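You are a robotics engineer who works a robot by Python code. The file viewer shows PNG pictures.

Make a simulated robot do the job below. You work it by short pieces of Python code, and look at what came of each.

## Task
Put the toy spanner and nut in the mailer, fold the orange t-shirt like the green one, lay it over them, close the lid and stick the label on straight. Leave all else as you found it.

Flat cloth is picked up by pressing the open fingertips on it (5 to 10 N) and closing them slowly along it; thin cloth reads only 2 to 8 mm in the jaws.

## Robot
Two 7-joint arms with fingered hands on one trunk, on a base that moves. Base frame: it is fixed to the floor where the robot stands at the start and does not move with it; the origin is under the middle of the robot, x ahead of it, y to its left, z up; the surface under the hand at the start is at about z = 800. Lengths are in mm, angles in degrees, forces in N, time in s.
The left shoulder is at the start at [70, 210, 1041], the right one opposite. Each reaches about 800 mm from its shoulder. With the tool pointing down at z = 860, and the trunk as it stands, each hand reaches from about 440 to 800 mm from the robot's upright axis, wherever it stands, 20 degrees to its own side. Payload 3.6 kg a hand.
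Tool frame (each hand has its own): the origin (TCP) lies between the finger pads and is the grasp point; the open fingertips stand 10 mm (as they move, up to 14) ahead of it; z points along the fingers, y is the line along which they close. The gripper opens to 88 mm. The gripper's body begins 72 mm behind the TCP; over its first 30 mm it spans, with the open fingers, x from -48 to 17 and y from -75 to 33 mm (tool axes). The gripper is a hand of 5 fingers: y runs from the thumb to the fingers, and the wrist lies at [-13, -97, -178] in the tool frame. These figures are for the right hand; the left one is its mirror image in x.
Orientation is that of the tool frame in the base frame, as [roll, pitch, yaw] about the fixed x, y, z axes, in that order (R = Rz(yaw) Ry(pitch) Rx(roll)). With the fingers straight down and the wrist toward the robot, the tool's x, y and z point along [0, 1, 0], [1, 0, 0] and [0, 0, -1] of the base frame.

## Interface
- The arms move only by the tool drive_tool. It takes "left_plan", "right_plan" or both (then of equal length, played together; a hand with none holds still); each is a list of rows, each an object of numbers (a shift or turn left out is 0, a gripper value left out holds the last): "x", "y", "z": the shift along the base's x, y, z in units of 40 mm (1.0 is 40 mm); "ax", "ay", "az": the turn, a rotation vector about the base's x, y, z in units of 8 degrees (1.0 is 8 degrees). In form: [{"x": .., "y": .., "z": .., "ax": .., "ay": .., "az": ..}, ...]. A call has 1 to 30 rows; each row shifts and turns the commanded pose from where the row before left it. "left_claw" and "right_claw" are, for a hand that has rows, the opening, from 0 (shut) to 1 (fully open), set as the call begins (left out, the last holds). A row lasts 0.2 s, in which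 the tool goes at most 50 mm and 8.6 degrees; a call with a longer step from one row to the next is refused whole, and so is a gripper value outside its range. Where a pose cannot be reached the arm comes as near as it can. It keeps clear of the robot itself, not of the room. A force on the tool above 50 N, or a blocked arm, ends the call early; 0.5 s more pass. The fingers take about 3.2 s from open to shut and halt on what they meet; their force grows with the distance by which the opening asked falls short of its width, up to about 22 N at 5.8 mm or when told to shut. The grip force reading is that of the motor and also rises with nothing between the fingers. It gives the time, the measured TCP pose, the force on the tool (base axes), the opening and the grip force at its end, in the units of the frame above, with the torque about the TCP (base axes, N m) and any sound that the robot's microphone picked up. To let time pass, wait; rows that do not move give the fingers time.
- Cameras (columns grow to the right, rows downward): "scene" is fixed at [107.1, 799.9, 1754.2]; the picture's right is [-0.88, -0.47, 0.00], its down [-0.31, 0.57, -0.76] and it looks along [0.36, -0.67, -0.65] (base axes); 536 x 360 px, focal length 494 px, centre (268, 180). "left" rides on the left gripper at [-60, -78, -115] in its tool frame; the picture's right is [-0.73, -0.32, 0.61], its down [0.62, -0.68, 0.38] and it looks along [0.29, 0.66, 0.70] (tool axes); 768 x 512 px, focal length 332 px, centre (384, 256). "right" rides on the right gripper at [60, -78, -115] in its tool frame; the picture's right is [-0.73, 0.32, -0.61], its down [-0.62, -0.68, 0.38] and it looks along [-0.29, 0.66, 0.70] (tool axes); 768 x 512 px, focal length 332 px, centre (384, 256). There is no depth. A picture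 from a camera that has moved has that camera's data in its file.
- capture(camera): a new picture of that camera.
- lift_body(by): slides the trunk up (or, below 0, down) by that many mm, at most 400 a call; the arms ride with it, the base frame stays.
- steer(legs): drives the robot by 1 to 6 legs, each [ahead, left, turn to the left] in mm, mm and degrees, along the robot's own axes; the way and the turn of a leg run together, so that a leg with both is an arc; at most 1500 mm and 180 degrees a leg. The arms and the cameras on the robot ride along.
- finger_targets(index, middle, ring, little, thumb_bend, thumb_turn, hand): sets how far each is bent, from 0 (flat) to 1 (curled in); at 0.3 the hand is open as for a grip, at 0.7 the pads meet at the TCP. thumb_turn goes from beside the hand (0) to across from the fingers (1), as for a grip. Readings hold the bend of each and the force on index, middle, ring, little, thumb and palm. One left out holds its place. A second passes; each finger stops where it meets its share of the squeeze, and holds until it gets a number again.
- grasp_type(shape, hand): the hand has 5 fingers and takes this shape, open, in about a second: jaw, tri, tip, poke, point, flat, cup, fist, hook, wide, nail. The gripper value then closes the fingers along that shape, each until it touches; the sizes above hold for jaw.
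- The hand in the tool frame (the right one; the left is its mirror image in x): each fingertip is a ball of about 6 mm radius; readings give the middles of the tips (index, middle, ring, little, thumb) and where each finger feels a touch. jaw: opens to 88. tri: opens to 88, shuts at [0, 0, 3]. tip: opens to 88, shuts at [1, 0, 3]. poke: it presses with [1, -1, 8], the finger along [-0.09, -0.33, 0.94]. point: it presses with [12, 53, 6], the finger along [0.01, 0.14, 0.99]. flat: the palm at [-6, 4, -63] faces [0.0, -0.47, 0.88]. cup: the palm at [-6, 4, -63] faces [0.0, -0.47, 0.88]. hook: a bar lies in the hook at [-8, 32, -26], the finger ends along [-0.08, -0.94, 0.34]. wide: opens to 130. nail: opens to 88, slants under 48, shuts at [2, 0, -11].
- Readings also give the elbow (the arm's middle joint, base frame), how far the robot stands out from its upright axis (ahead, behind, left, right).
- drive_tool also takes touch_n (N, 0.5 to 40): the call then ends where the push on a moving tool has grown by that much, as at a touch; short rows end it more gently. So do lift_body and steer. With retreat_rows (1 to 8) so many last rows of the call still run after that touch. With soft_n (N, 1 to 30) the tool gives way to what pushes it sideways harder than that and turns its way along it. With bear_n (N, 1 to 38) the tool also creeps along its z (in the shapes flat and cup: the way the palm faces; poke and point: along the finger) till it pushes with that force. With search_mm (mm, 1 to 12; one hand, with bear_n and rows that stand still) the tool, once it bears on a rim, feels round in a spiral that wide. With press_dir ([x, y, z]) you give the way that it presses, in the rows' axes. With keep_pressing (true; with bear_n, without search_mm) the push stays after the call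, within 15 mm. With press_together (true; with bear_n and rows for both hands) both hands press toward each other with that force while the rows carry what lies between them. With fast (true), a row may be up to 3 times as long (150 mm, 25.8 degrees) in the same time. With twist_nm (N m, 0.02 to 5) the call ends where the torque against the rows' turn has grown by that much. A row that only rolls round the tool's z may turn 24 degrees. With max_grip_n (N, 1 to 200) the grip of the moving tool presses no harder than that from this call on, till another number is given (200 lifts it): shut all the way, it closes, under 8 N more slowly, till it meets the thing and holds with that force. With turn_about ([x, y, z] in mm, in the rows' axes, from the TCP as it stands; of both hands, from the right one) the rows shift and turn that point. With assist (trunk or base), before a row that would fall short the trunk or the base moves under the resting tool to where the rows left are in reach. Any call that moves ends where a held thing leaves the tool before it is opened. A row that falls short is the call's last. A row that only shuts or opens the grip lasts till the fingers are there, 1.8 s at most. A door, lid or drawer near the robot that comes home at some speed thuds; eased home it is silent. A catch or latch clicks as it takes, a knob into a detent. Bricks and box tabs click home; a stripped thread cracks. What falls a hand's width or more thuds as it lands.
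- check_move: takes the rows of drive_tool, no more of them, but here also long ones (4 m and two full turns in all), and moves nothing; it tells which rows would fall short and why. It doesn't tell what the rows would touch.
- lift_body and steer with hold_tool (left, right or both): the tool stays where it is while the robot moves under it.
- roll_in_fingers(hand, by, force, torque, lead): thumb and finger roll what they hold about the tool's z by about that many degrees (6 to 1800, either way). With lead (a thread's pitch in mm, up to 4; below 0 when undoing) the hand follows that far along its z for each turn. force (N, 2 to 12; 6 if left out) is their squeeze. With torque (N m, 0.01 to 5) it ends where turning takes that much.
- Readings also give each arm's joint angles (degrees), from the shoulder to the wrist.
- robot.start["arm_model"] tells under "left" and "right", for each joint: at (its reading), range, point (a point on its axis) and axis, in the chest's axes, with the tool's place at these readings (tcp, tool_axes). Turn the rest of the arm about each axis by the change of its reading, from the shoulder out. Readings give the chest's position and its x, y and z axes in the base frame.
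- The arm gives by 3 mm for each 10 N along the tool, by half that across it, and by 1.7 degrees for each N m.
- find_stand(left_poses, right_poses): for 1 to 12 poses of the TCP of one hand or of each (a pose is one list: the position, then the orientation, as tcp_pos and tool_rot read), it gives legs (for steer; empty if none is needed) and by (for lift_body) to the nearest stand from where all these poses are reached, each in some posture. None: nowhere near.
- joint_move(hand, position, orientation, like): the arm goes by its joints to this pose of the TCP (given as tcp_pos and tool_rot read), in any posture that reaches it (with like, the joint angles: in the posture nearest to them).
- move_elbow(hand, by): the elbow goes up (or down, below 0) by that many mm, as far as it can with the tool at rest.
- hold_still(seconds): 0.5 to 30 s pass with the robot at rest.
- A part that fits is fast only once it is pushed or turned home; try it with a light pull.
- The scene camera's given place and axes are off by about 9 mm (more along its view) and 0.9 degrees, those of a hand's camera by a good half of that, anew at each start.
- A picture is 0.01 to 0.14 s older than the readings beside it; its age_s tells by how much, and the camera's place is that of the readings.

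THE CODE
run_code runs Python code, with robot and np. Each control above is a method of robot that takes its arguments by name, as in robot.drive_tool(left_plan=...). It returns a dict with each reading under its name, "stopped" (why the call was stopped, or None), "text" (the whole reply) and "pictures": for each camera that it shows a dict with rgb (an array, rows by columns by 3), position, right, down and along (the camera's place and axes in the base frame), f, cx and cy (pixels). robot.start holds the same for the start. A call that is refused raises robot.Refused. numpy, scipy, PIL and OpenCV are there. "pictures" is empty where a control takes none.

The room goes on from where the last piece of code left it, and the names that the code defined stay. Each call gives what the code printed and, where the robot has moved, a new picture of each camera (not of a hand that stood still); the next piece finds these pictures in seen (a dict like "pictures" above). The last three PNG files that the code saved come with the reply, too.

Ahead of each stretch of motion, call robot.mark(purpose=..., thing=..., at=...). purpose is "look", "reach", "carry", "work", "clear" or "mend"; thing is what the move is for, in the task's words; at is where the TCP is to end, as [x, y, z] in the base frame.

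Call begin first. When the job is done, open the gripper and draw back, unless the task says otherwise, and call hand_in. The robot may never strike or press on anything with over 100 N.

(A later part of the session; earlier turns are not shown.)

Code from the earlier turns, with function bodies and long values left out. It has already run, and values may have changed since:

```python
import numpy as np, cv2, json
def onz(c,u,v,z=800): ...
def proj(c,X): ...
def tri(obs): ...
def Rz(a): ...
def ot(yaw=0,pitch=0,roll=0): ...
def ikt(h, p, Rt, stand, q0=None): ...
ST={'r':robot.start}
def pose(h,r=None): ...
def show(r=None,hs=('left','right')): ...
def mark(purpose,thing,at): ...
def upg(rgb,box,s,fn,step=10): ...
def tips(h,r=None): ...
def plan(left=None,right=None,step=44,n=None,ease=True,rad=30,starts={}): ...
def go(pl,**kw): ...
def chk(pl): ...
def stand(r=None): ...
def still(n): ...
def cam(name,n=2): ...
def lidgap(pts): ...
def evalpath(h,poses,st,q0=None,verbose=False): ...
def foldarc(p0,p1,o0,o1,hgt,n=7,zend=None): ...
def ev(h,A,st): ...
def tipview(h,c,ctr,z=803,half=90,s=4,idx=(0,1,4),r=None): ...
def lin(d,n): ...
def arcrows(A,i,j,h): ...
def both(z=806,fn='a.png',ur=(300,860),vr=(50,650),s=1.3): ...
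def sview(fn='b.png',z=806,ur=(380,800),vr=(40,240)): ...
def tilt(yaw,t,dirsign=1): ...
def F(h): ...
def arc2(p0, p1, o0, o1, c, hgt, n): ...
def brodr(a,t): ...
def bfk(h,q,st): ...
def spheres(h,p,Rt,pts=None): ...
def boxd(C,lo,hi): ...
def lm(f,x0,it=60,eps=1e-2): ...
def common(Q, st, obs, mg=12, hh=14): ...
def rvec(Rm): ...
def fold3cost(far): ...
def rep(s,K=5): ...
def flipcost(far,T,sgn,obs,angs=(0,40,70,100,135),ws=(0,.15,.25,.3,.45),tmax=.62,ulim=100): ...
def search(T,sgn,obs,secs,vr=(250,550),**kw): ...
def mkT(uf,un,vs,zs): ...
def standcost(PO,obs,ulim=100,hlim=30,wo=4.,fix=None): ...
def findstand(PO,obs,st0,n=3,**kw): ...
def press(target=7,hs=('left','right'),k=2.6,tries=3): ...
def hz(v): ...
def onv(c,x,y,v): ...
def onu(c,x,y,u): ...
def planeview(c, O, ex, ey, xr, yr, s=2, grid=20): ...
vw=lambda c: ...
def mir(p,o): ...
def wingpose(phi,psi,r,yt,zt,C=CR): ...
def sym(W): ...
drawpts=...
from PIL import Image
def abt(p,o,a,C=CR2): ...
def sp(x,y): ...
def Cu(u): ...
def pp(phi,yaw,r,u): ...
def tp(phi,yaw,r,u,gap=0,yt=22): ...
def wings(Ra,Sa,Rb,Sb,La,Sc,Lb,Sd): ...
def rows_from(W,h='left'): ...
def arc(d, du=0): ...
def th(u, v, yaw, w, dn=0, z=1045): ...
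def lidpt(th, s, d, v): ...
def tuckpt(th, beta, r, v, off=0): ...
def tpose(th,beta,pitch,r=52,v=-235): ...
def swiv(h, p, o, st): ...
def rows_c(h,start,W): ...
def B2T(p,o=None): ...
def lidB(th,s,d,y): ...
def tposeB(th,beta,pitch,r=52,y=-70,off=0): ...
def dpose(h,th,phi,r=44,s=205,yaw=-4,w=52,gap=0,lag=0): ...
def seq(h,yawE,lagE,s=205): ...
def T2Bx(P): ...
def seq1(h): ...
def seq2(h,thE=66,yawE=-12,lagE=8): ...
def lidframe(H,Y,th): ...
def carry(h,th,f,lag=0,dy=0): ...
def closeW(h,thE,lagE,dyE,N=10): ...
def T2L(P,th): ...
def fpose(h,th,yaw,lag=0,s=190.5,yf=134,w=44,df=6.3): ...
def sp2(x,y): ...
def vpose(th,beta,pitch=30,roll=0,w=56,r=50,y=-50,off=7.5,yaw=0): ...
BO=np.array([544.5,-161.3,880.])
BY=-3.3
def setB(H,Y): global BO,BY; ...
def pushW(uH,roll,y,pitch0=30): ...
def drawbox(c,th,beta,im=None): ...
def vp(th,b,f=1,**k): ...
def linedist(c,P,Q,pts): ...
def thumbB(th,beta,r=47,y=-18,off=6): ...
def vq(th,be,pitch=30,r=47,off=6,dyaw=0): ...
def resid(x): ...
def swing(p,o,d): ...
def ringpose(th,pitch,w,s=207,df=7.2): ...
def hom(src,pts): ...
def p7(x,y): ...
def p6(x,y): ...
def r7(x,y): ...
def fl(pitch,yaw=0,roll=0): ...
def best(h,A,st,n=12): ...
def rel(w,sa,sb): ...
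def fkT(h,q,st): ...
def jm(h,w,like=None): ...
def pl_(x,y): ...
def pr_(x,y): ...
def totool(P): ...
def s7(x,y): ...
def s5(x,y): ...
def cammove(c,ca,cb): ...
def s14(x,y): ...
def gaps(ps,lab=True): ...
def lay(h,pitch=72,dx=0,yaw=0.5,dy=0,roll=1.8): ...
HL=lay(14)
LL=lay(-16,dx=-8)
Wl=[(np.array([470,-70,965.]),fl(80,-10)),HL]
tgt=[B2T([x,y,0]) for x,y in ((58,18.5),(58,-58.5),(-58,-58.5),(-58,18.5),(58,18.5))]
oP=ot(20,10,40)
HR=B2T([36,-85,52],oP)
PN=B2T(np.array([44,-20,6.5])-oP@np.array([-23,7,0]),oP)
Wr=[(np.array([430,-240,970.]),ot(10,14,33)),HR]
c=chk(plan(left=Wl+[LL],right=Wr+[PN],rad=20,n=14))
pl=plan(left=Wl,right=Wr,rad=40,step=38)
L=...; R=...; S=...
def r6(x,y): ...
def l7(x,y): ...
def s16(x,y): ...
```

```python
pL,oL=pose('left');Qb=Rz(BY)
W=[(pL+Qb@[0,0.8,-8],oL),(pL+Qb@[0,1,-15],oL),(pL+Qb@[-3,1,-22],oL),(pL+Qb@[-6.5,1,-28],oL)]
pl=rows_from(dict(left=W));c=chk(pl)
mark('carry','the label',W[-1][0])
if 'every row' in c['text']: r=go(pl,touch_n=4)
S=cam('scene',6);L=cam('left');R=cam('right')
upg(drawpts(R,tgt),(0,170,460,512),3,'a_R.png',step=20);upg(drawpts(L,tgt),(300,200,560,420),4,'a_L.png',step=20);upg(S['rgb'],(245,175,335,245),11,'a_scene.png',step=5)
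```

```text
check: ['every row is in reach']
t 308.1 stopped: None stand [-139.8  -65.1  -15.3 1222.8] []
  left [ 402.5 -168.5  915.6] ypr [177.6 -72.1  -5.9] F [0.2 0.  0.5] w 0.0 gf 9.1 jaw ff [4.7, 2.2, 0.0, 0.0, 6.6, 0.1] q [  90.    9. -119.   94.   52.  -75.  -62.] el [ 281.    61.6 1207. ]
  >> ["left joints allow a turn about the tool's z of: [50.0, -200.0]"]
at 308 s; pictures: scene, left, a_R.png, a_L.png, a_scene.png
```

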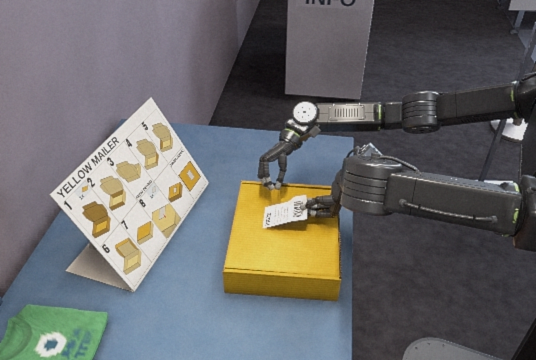

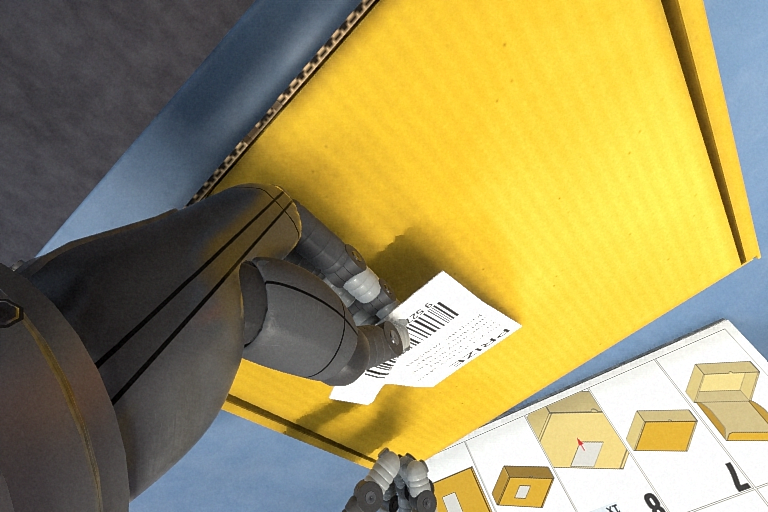

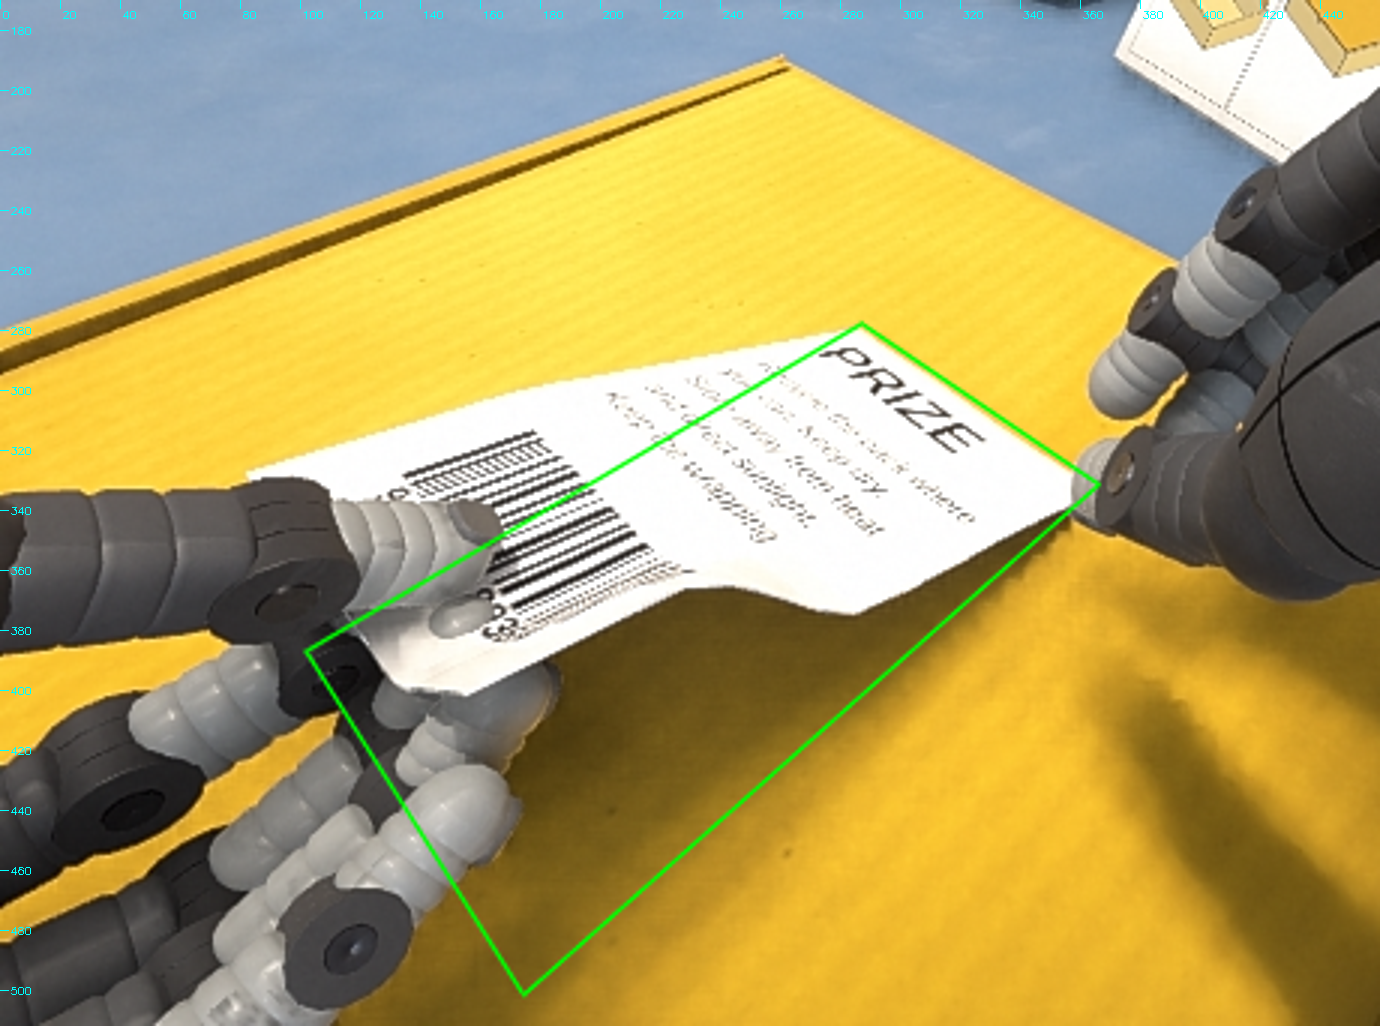

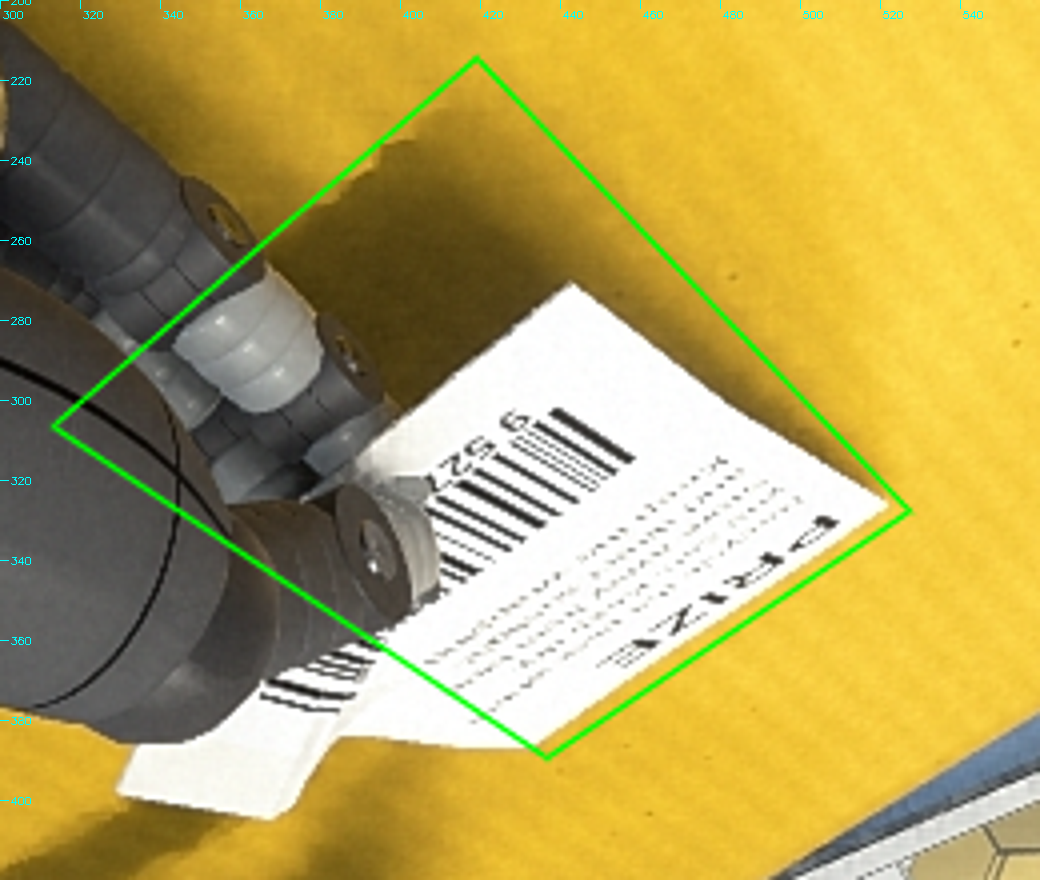

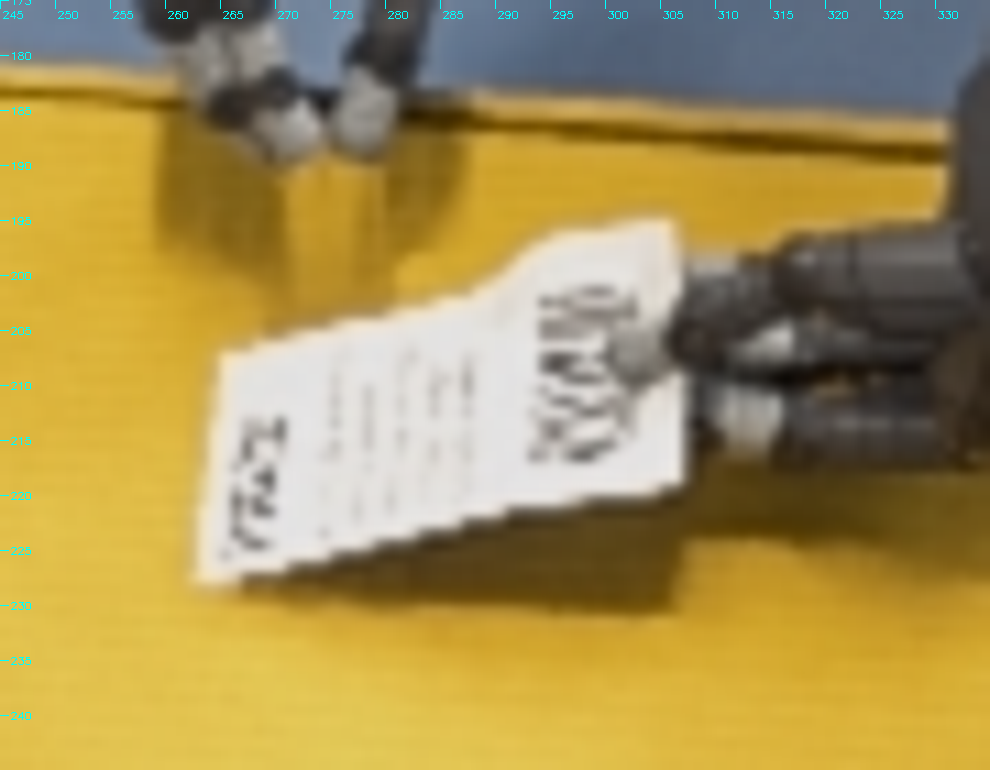

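```python
pR,oR=pose('right');tl=(tips('right')-pR)@oR;print(tl)
def pin(x,y,z): return B2T(np.array([x,y,z])-oP@tl[2],oP)
w=pin(45,-12,6);print([T2Bx(w[0]+w[1]@t) for t in tl])
pl=plan(right=[pin(46,-30,32),pin(45.5,-12,18)],rad=15,step=30);c=chk(pl)
mark('work','the label',pin(45,-12,6)[0])
if 'every row' in c['text']:
    r=go(pl)
    r=go(dict(right_plan=lin([0,0,-16],5)),touch_n=4)
print([T2Bx(t) for t in tips('right')]);print([l for l in ST['r']['text'].split('\n') if l.startswith(('right_touch','left_touch'))])
S=cam('scene',6);L=cam('left');R=cam('right')
upg(drawpts(L,tgt),(300,200,560,420),4,'a_L.png',step=20);upg(S['rgb'],(245,175,335,245),11,'a_scene.png',step=5);
```

```text
[[  4.7   8.8   4.4]
 [ -9.3   7.9   2.5]
 [-23.2   8.6   0.9]
 [-35.7   9.8  -9.7]
 [ -0.1  -7.8   2.7]]
[array([34.6,  9.4, 21.1]), array([39.1, -1.7, 13.5]), array([ 45., -12.,   6.]), array([ 51.7, -27. ,   6.3]), array([21.2, -0.6, 16.4])]
check: ['every row is in reach']
t 309.6 stopped: None stand [-139.9  -64.9  -15.3 1222.8] []
  right [ 473.6 -145.1  912.8] ypr [22.6 10.  40.1] F [0.4 1.  0.6] w 2.2 gf 0.1 jaw ff [0.0, 0.0, 0.0, 0.1, 0.0, 0.0] q [ 55.   4. -49.  44.  94. -50. -21.] el [ 123.3 -351.3 1064. ]
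  >> ["right joints allow a turn about the tool's z of: [90.0, -10.0]"]
t 311.3 stopped: stopped in row 5 (right hand): the force on the tool changed by as much as was asked; the commanded pose now lies on the row's line, as far along as the tool got stand [-139.7  -64.5  -15.3 1222.7] []
  right [ 474.1 -144.7  901.1] ypr [22.7 10.1 40. ] F [-0.3 -0.4  0.5] w 2.2 gf 0.0 jaw ff [0.0, 0.0, 0.7, 0.0, 0.0, 0.1] q [ 55.   2. -48.  40.  94. -50. -24.] el [ 124.4 -345.4 1063. ]
  >> ["right joints allow a turn about the tool's z of: [90.0, -10.0]", "stopped in row 5 (right hand): the force on the tool changed by as much as was asked; the commanded pose now lies on the row's line, as far along as the tool got"]
[array([34.7,  9.3, 22.3]), array([39.1, -1.8, 14.7]), array([ 45.1, -12.6,   7.6]), array([ 51.7, -27.1,   7.5]), array([21.2, -0.7, 17.6])]
['left_touch: [[-4.3, -1.5, 3.5], [9.4, -3.3, 1.4], -, -, [1.4, -3.3, 1.7]]', 'right_touch: [-, -, [-26.1, 5.6, 7.0], -, -]']
at 311 s; pictures: scene, right, a_L.png, a_scene.png
```

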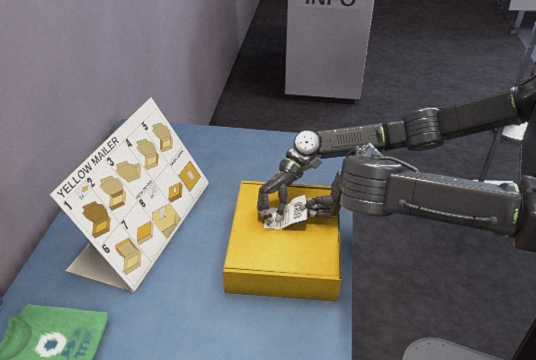

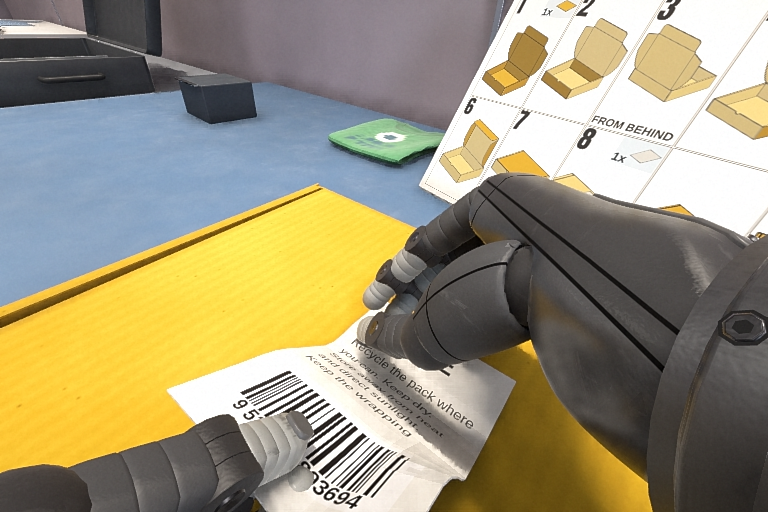

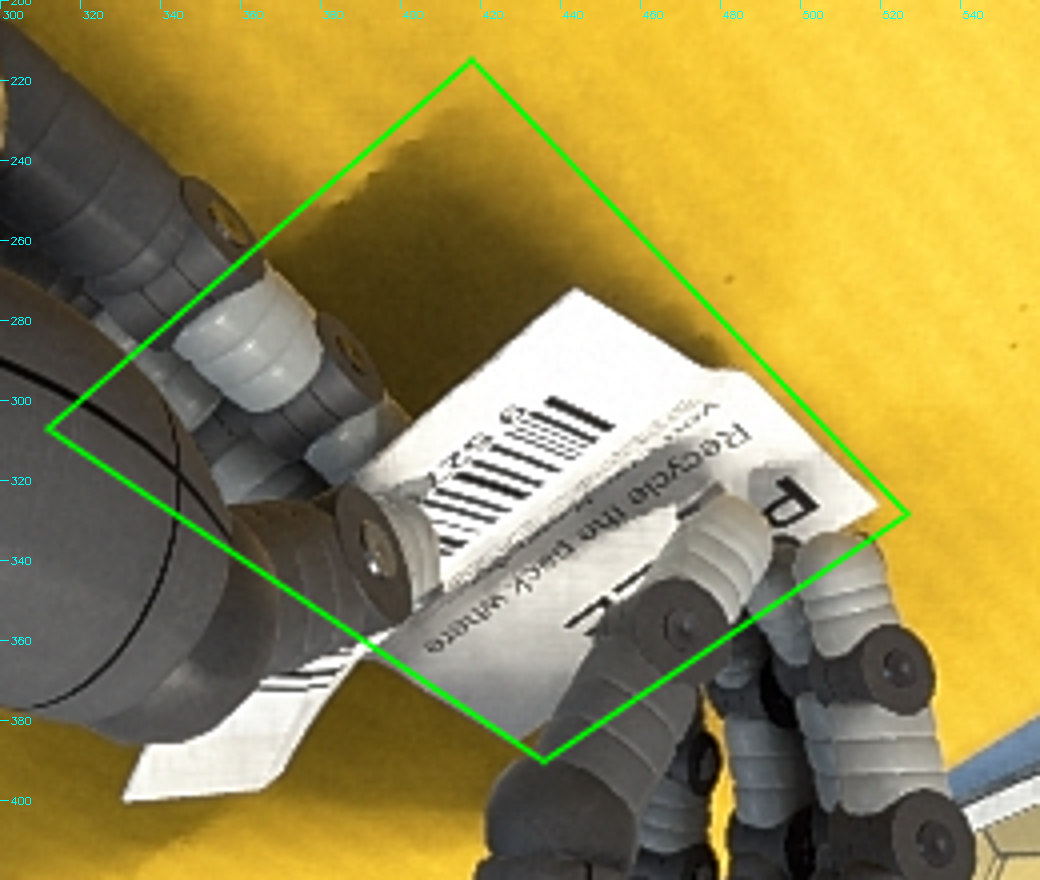

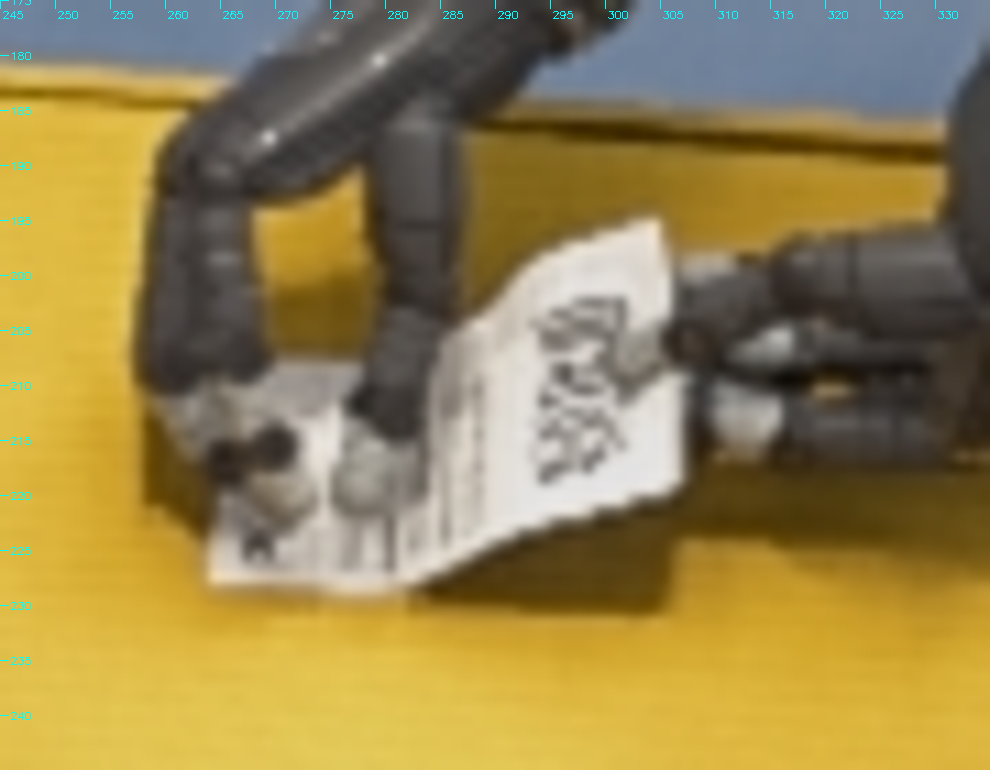

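```python
print(pose('left'),pose('right'))
print(tgt)
```

```text
(array([ 403. , -167.9,  915.3]), array([[ 0.1, -0.3,  0.9],
       [-1. ,  0. ,  0.1],
       [-0. , -1. , -0.3]])) (array([ 474.1, -144.7,  901.1]), array([[-0.4,  0.9, -0.1],
       [ 0.7,  0.4,  0.6],
       [ 0.6,  0.2, -0.8]]))
[array([ 502.5, -125. ,  880. ]), array([ 506.2, -201.9,  880. ]), array([ 390.4, -207.5,  880. ]), array([ 386.7, -130.6,  880. ]), array([ 502.5, -125. ,  880. ])]
at 311 s; pictures: none, as the robot has not moved
```

```python
cs=cam('scene',3);cl=cam('left');cr=cam('right')
show()
print('tipsL',[T2Bx(t) for t in tips('left')]);print('tipsR',[T2Bx(t) for t in tips('right')])
uv=proj(cs,np.array([BO]))[0];print(uv)
upg(drawpts(cs,tgt),(int(uv[0]-90),int(uv[1]-70),int(uv[0]+90),int(uv[1]+60)),6,'s.png')
Image.fromarray(drawpts(cl,tgt)).save('l.png');Image.fromarray(drawpts(cr,tgt)).save('r.png')
print(ST['r']['text'])
```

```text
t 311.3 stopped: stopped in row 5 (right hand): the force on the tool changed by as much as was asked; the commanded pose now lies on the row's line, as far along as the tool got stand [-139.7  -64.5  -15.3 1222.7] []
  left [ 403.  -167.9  915.3] ypr [177.7 -72.1  -5.9] F [ 0.5  0.7 -0.2] w 0.0 gf 9.3 jaw ff [4.5, 1.7, 0.1, 0.0, 5.9, 0.0] q [  90.    9. -119.   94.   52.  -75.  -63.] el [ 281.    61.6 1207. ]
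  right [ 474.1 -144.7  901.1] ypr [22.7 10.1 40. ] F [-0.3 -0.4  0.5] w 2.2 gf 0.0 jaw ff [0.0, 0.0, 0.7, 0.0, 0.0, 0.1] q [ 55.   2. -48.  40.  94. -50. -24.] el [ 124.4 -345.4 1063. ]
tipsL [array([-41.4, -16.6,  33.5]), array([-42.1, -28.4,  32.5]), array([-43. , -42.8,  36.2]), array([-52.8, -56. ,  36.9]), array([-39.3, -21.1,  42.1])]
tipsR [array([34.7,  9.3, 22.3]), array([39.1, -1.8, 14.7]), array([ 45.1, -12.6,   7.6]), array([ 51.7, -27.1,   7.5]), array([21.2, -0.7, 17.6])]
[285.7 224.5]
time: 311.3
left_tcp_pos: [436.1, -20.0, 915.3]
left_tool_rot: [-107.8, 1.8, -66.7]
left_contact_force: [0.2, 0.8, -0.2]
left_ft_torque: [-0.04, -0.01, -0.01]
left_grip_width: 0.0
left_finger_force: 9.3
left_shape: jaw
left_bend: [0.71, 0.72, 0.72, 0.72, 0.68, 1.0]
left_finger forces: [4.5, 1.7, 0.1, 0.0, 5.9, 0.0]
left_fingertips: [[-2.9, 1.2, 2.6], [8.9, 2.0, 2.1], [23.2, -1.6, -0.2], [36.3, 0.3, -10.0], [1.3, -7.8, 1.9]]
left_touch: [[-4.3, -1.5, 3.5], [9.4, -3.3, 1.4], -, -, [1.4, -3.3, 1.7]]
left_joint angles: [89.7, 9.0, -119.4, 94.0, 52.4, -75.3, -62.6]
left_elbow: [243.0, 154.0, 1207.0]
right_tcp_pos: [495.0, 26.2, 901.1]
right_tool_rot: [166.9, -39.3, 141.1]
right_contact_force: [-0.1, -0.5, 0.5]
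right_ft_torque: [0.07, 0.02, 0.04]
right_grip_width: 2.2
right_finger_force: 0.0
right_shape: jaw
right_bend: [0.68, 0.68, 0.69, 0.68, 0.69, 1.0]
right_finger forces: [0.0, 0.0, 0.7, 0.0, 0.0, 0.1]
right_fingertips: [[4.7, 8.8, 4.4], [-9.3, 7.9, 2.5], [-23.3, 8.5, 0.3], [-35.7, 9.8, -9.7], [-0.1, -7.8, 2.7]]
right_touch: [-, -, [-26.1, 5.6, 7.0], -, -]
right_joint angles: [55.0, 2.3, -48.4, 40.4, 94.5, -50.5, -24.1]
right_elbow: [235.0, -282.0, 1063.0]
right joints allow a turn about the tool's z of: [90.0, -10.0]
trunk travel left (down, up): [-759.0, 181.0]
robot x, y, heading: [-115.4, -109.7, 4.9]
stands out: [680.0, 270.0, 300.0, 280.0]
chest position: [-109.2, -108.4, 1222.7]
chest axes: [[0.9966, 0.082, -0.0037], [-0.082, 0.9966, -0.0002], [0.0037, 0.0005, 1.0]]
stopped in row 5 (right hand): the force on the tool changed by as much as was asked; the commanded pose now lies on the row's line, as far along as the tool got
at 311 s; pictures: s.png, l.png, r.png
```

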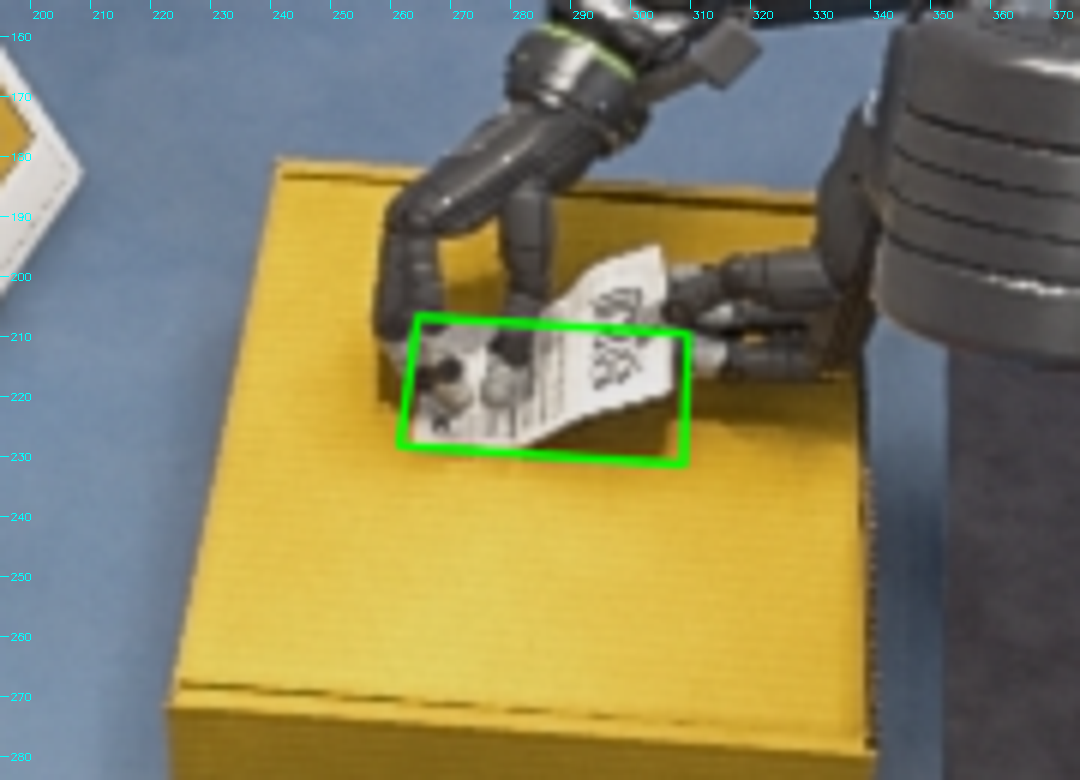

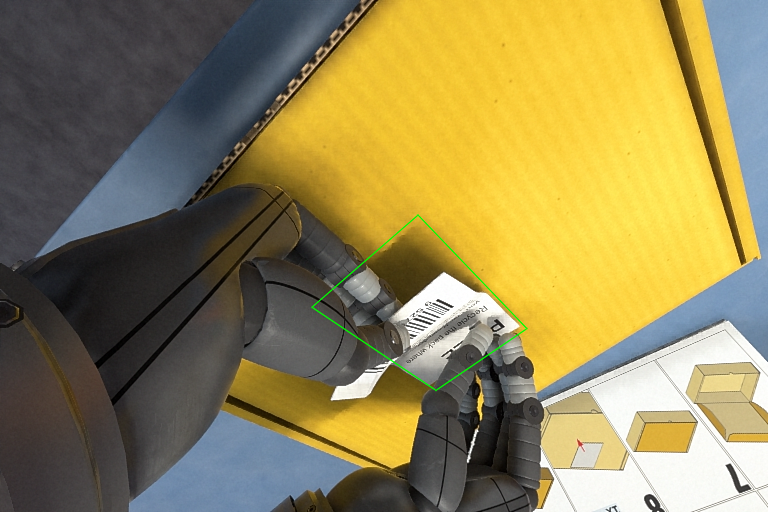

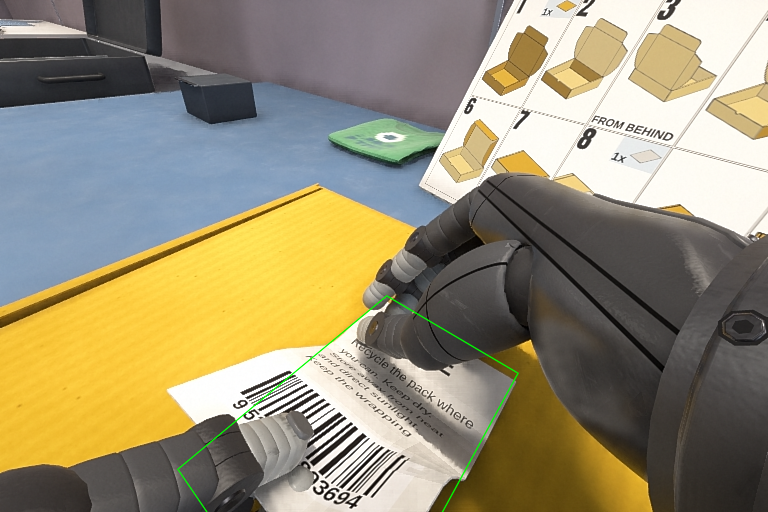

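```python
mark('work','label',pose('right')[0]+[0,0,-2])
r=go({'right_plan':still(4)},bear_n=4.5,press_dir=[0,0,-1],keep_pressing=True)
print('tipsR',[T2Bx(t) for t in tips('right')])
pL,RL=pose('left')
for W in ([(pL+[-32,-1.5,3],RL)],):
    pl=plan(left=W,right=[pose('right')],n=5);print(gaps(ST['ps']));chk({'left_plan':pl['left_plan']})
```

```text
t 312.3 stopped: None stand [-140.5  -64.3  -15.3 1222.9] []
  right [ 474.  -143.9  900.7] ypr [22.8 10.2 40. ] F [-0.2  1.   5.3] w 2.2 gf 0.1 jaw ff [0.0, 0.0, 5.6, 0.1, 0.0, 0.0] q [ 55.   2. -48.  40.  95. -50. -25.] el [ 124.1 -343.1 1063. ]
  >> ["right joints allow a turn about the tool's z of: [90.0, -10.0]"]
tipsR [array([34.6, 10.1, 21.9]), array([39.1, -1. , 14.3]), array([ 45. , -11.8,   7.3]), array([ 51.7, -26.3,   7.2]), array([21.1,  0.1, 17.2])]
[(20, 21, 0, 22), (22, 20, 1, 22), (26, 21, 1, 22), (31, 21, 2, 22), (36, 22, 3, 22), (38, 24, 3, 22)]
check: ['every row is in reach']
at 312 s; pictures: scene
```

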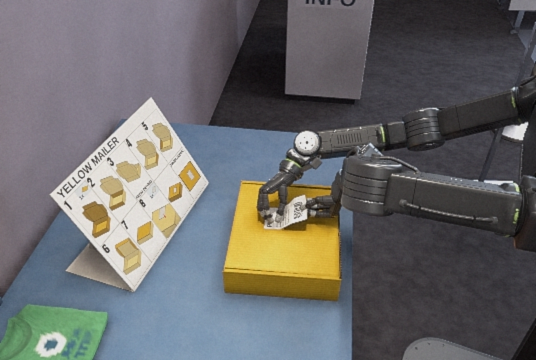

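```python
pL,RL=pose('left')
pl=plan(left=[(pL+[-34,-1.5,4],RL)],n=6)
mark('clear','label',pL+[-34,-1.5,4])
r=go({'left_plan':still(3)+pl['left_plan']},left_claw=0.22)
show()
cs=cam('scene',3);cl=cam('left');cr=cam('right')
uv=proj(cs,np.array([BO]))[0]
upg(drawpts(cs,tgt),(int(uv[0]-90),int(uv[1]-70),int(uv[0]+90),int(uv[1]+60)),6,'s.png')
Image.fromarray(drawpts(cl,tgt)).save('l.png');Image.fromarray(drawpts(cr,tgt)).save('r.png')
print('tipsL',[T2Bx(t) for t in tips('left')])
```

```text
t 315.5 stopped: None stand [-141.1  -64.8  -15.3 1222.6] []
  left [ 368.3 -169.8  919.9] ypr [177.6 -72.1  -5.9] F [-0.2 -0.2  0.5] w 20.1 gf 0.1 jaw ff [0.0, 0.0, 0.0, 0.0, 0.0, 0.0] q [  93.    6. -122.  100.   54.  -77.  -56.] el [ 278.8   49.6 1222. ]
  >> ["left joints allow a turn about the tool's z of: [50.0, -200.0]"]
t 315.5 stopped: None stand [-141.1  -64.8  -15.3 1222.6] []
  left [ 368.3 -169.8  919.9] ypr [177.6 -72.1  -5.9] F [-0.2 -0.2  0.5] w 20.1 gf 0.1 jaw ff [0.0, 0.0, 0.0, 0.0, 0.0, 0.0] q [  93.    6. -122.  100.   54.  -77.  -56.] el [ 278.8   49.6 1222. ]
  right [ 473.7 -145.3  900.6] ypr [22.6 10.2 39.9] F [-0.3 -1.3  5. ] w 2.5 gf 0.1 jaw ff [0.0, 0.1, 5.2, 0.0, 0.1, 0.1] q [ 55.   2. -48.  40.  94. -50. -24.] el [ 123.8 -344.1 1062. ]
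tipsL [array([-81.2, -14.3,  24.6]), array([-80. , -28.1,  23.1]), array([-83.3, -41.8,  23.7]), array([-93.4, -54.8,  25.6]), array([-71.3, -20.3,  55.5])]
at 316 s; pictures: scene, left, s.png, l.png, r.png
```

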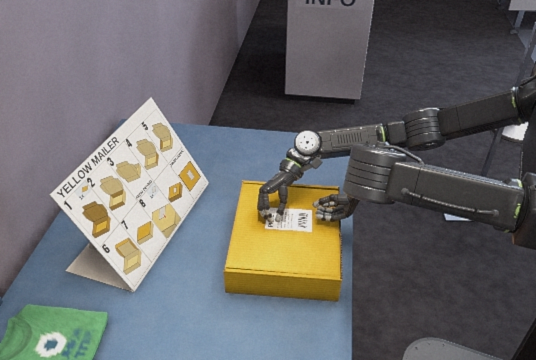

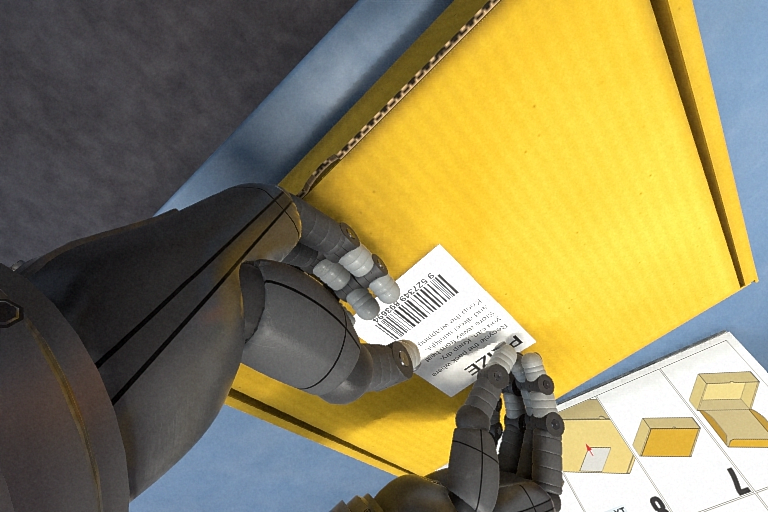

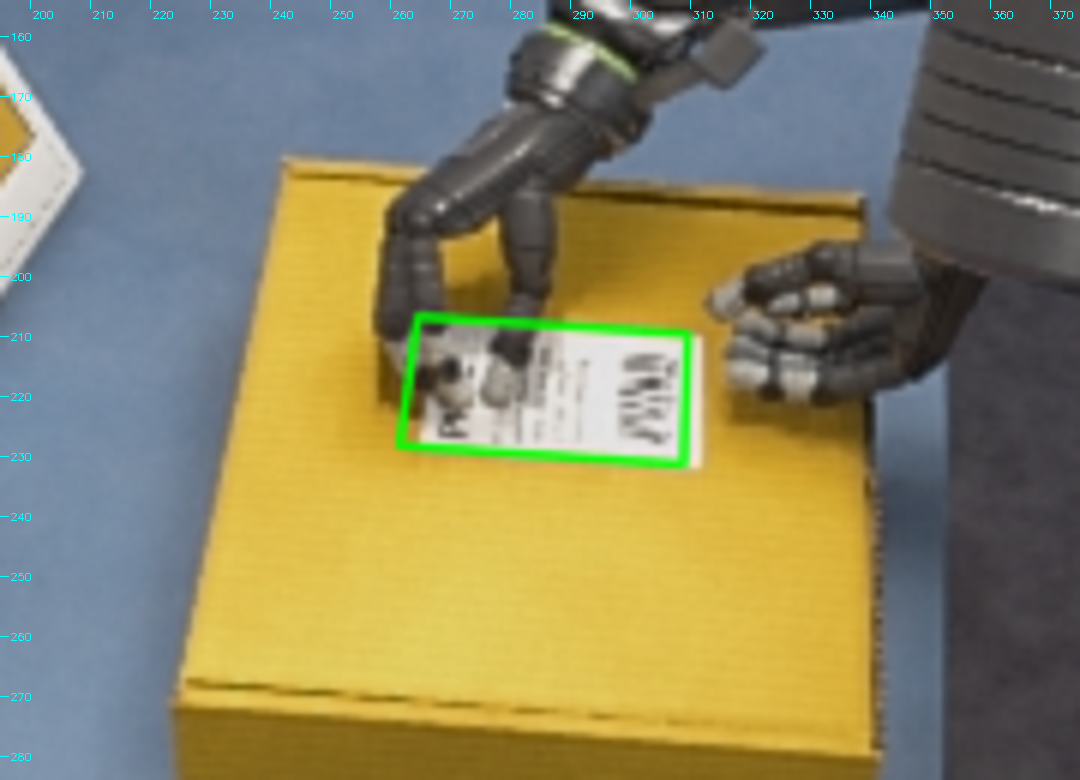

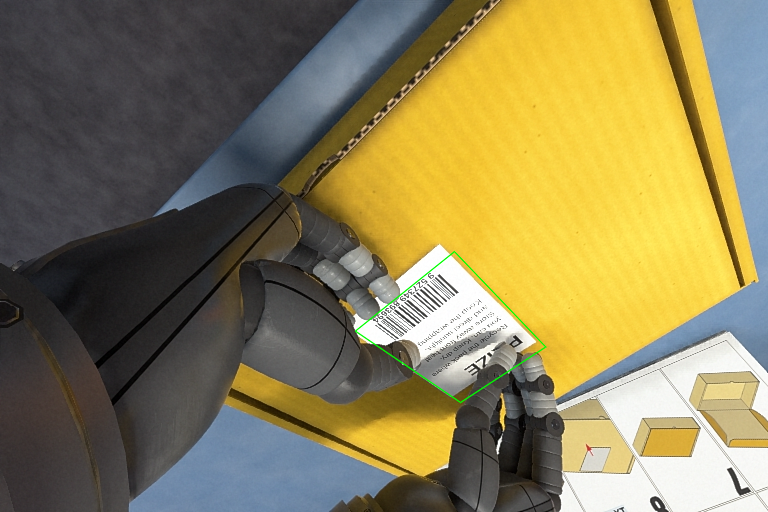

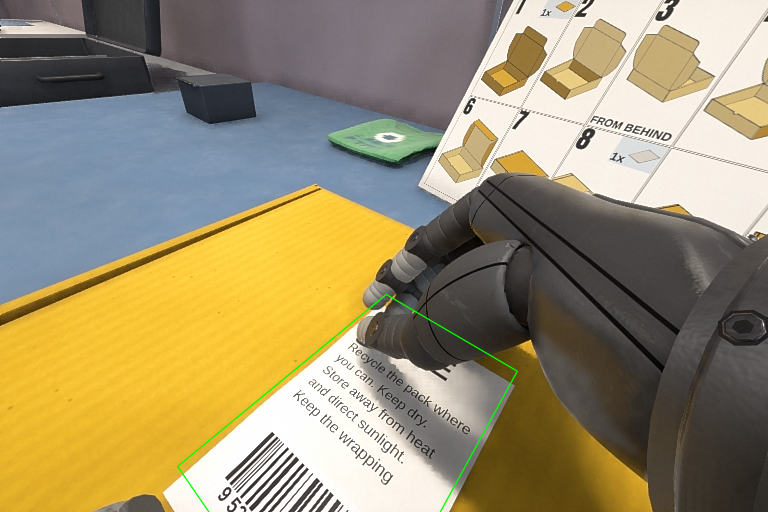

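```python
def boxview(c,xr=(-150,150),yr=(-180,180),s=3,z=0):
    # rows: x descending; cols: y descending
    xs=np.arange(xr[1],xr[0],-1/s);ys=np.arange(yr[1],yr[0],-1/s)
    X,Y=np.meshgrid(xs,ys,indexing='ij');P=np.stack([X,Y,np.full_like(X,z)],-1).reshape(-1,3)
    P=BO+P@Rz(BY).T
    uv=proj(c,P).reshape(X.shape+(2,)).astype(np.float32)-.5
    im=cv2.remap(c['rgb'],uv[...,0],uv[...,1],cv2.INTER_CUBIC)
    for x in range(int(np.ceil(xr[0]/20))*20,xr[1],20):
        Yp=int((xr[1]-x)*s);cv2.line(im,(0,Yp),(10,Yp),(0,255,255),1);cv2.putText(im,str(x),(12,Yp+4),0,.35,(0,255,255),1)
    for y in range(int(np.ceil(yr[0]/20))*20,yr[1],20):
        Xp=int((yr[1]-y)*s);cv2.line(im,(Xp,0),(Xp,10),(0,255,255),1);cv2.putText(im,str(y),(Xp-8,22),0,.35,(0,255,255),1)
    return im
Image.fromarray(boxview(cl)).save('a.png');Image.fromarray(boxview(cr)).save('b.png');Image.fromarray(boxview(cs)).save('c.png')
```

```text
at 316 s; pictures: a.png, b.png, c.png
```

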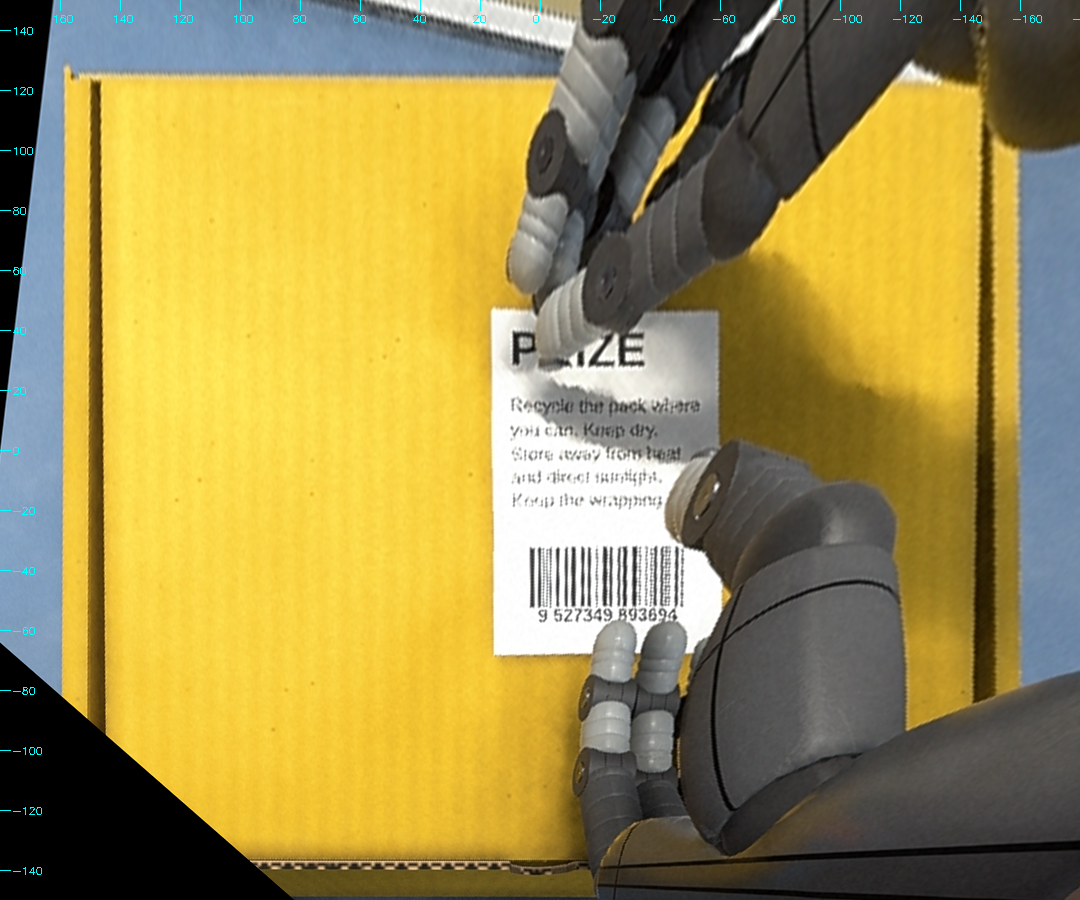

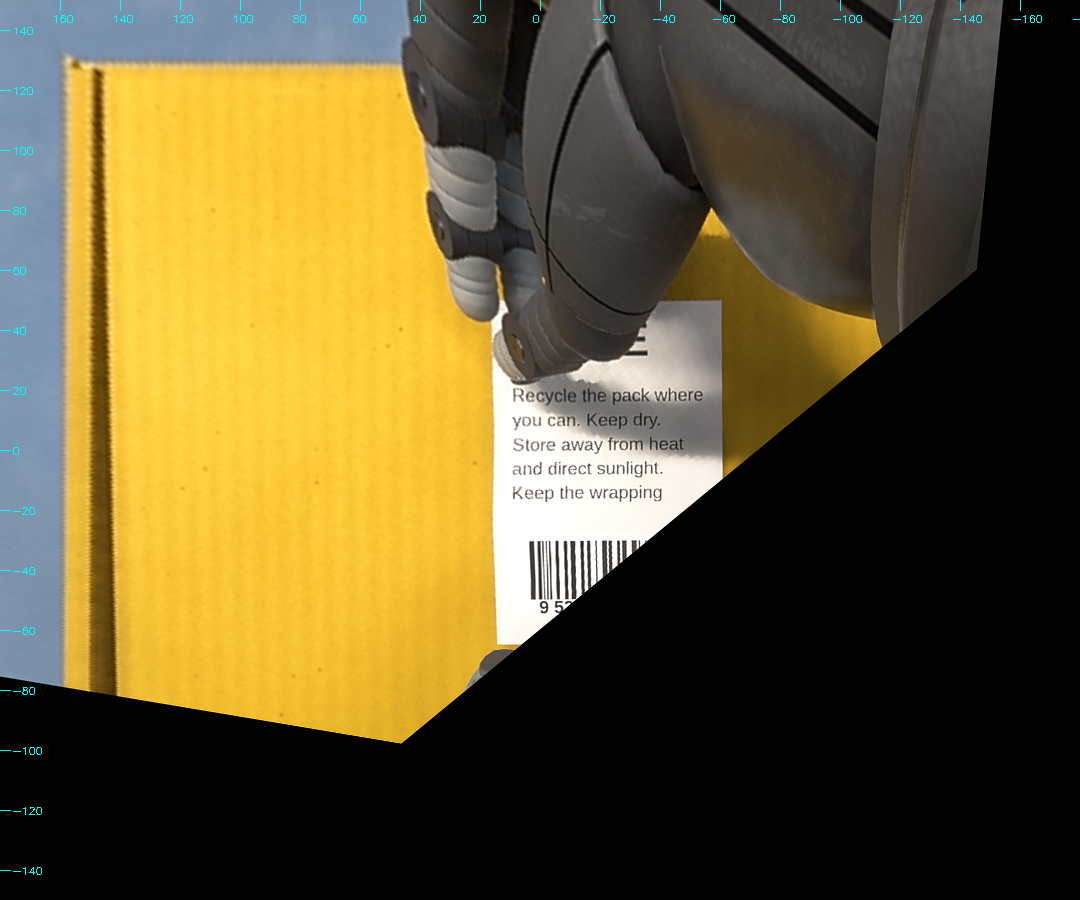

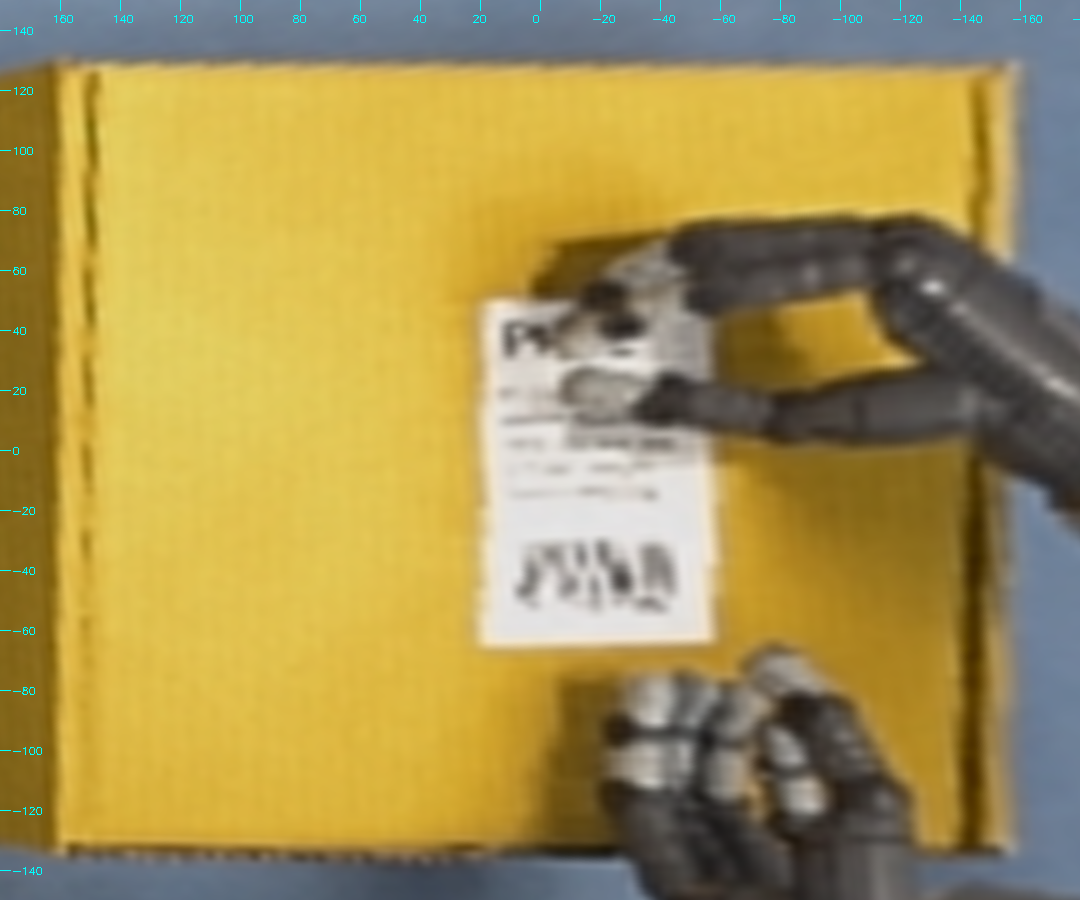

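```python
BO=BO+Rz(BY)@np.array([-3.,0,0])   # box seen 3 mm nearer
tr=np.array(ST['r']['right_fingertips'])
def wp(x,y,z,o): return B2T(np.array([x,y,z])-o@tr[1],o)   # middle tip at x,y,z
for o_ in [(0,0,8.3),(10,0,8.3),(20,0,8.3),(20,-4,8.3),(20,3,8.3)]:
    o=ot(*o_);print(o_,np.round((tr-tr[1])@o.T,1).tolist())
    q,e=ikt('right',*wp(45,-2,7,o),stand(),np.array(ST['r']['right_joint angles']));print('  far',np.round(q),e)
    q,e=ikt('right',*wp(-55,-40,7,o),stand(),q);print('  near',np.round(q),e)
```

```text
(0, 0, 8.3) [[0.9, 14.1, 0.1], [0.0, 0.0, 0.0], [0.6, -14.2, 0.2], [1.4, -28.6, 9.6], [-15.7, 9.1, 1.1]]
  far [ 64.   2. -76.  59.  42. -54.  46.] 0.0027603896248961533
  near [ 68.  23. -90.  94.  39. -57.  68.] 0.0018634978597208765
(10, 0, 8.3) [[-1.6, 14.1, 0.1], [0.0, 0.0, 0.0], [3.1, -13.9, 0.2], [6.3, -27.9, 9.6], [-17.0, 6.3, 1.1]]
  far [ 64.   3. -74.  57.  51. -50.  30.] 0.0022518075202583344
  near [ 64.  25. -84.  93.  45. -54.  50.] 0.0013714663710890857
(20, 0, 8.3) [[-4.0, 13.6, 0.1], [0.0, 0.0, 0.0], [5.4, -13.1, 0.2], [11.1, -26.4, 9.6], [-17.9, 3.2, 1.1]]
  far [ 65.   3. -74.  53.  63. -48.  12.] 0.0016523595554755364
  near [ 62.  25. -81.  90.  54. -51.  33.] 0.0012399205659478214
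(20, -4, 8.3) [[-4.0, 13.6, 0.1], [0.0, 0.0, 0.0], [5.4, -13.1, 0.1], [11.7, -26.2, 9.5], [-17.8, 3.3, 2.2]]
  far [ 68.   0. -78.  47.  69. -50.  10.] 0.001757879075578531
  near [ 67.  24. -86.  87.  60. -51.  33.] 0.001352455424230589
(20, 3, 8.3) [[-4.0, 13.6, 0.2], [0.0, 0.0, 0.0], [5.4, -13.1, 0.2], [10.6, -26.6, 9.6], [-17.9, 3.2, 0.3]]
  far [ 62.   4. -71.  57.  58. -47.  13.] 0.0018137060994854028
  near [ 58.  26. -77.  92.  50. -50.  32.] 0.0011620480682267285
at 316 s; pictures: none, as the robot has not moved
```

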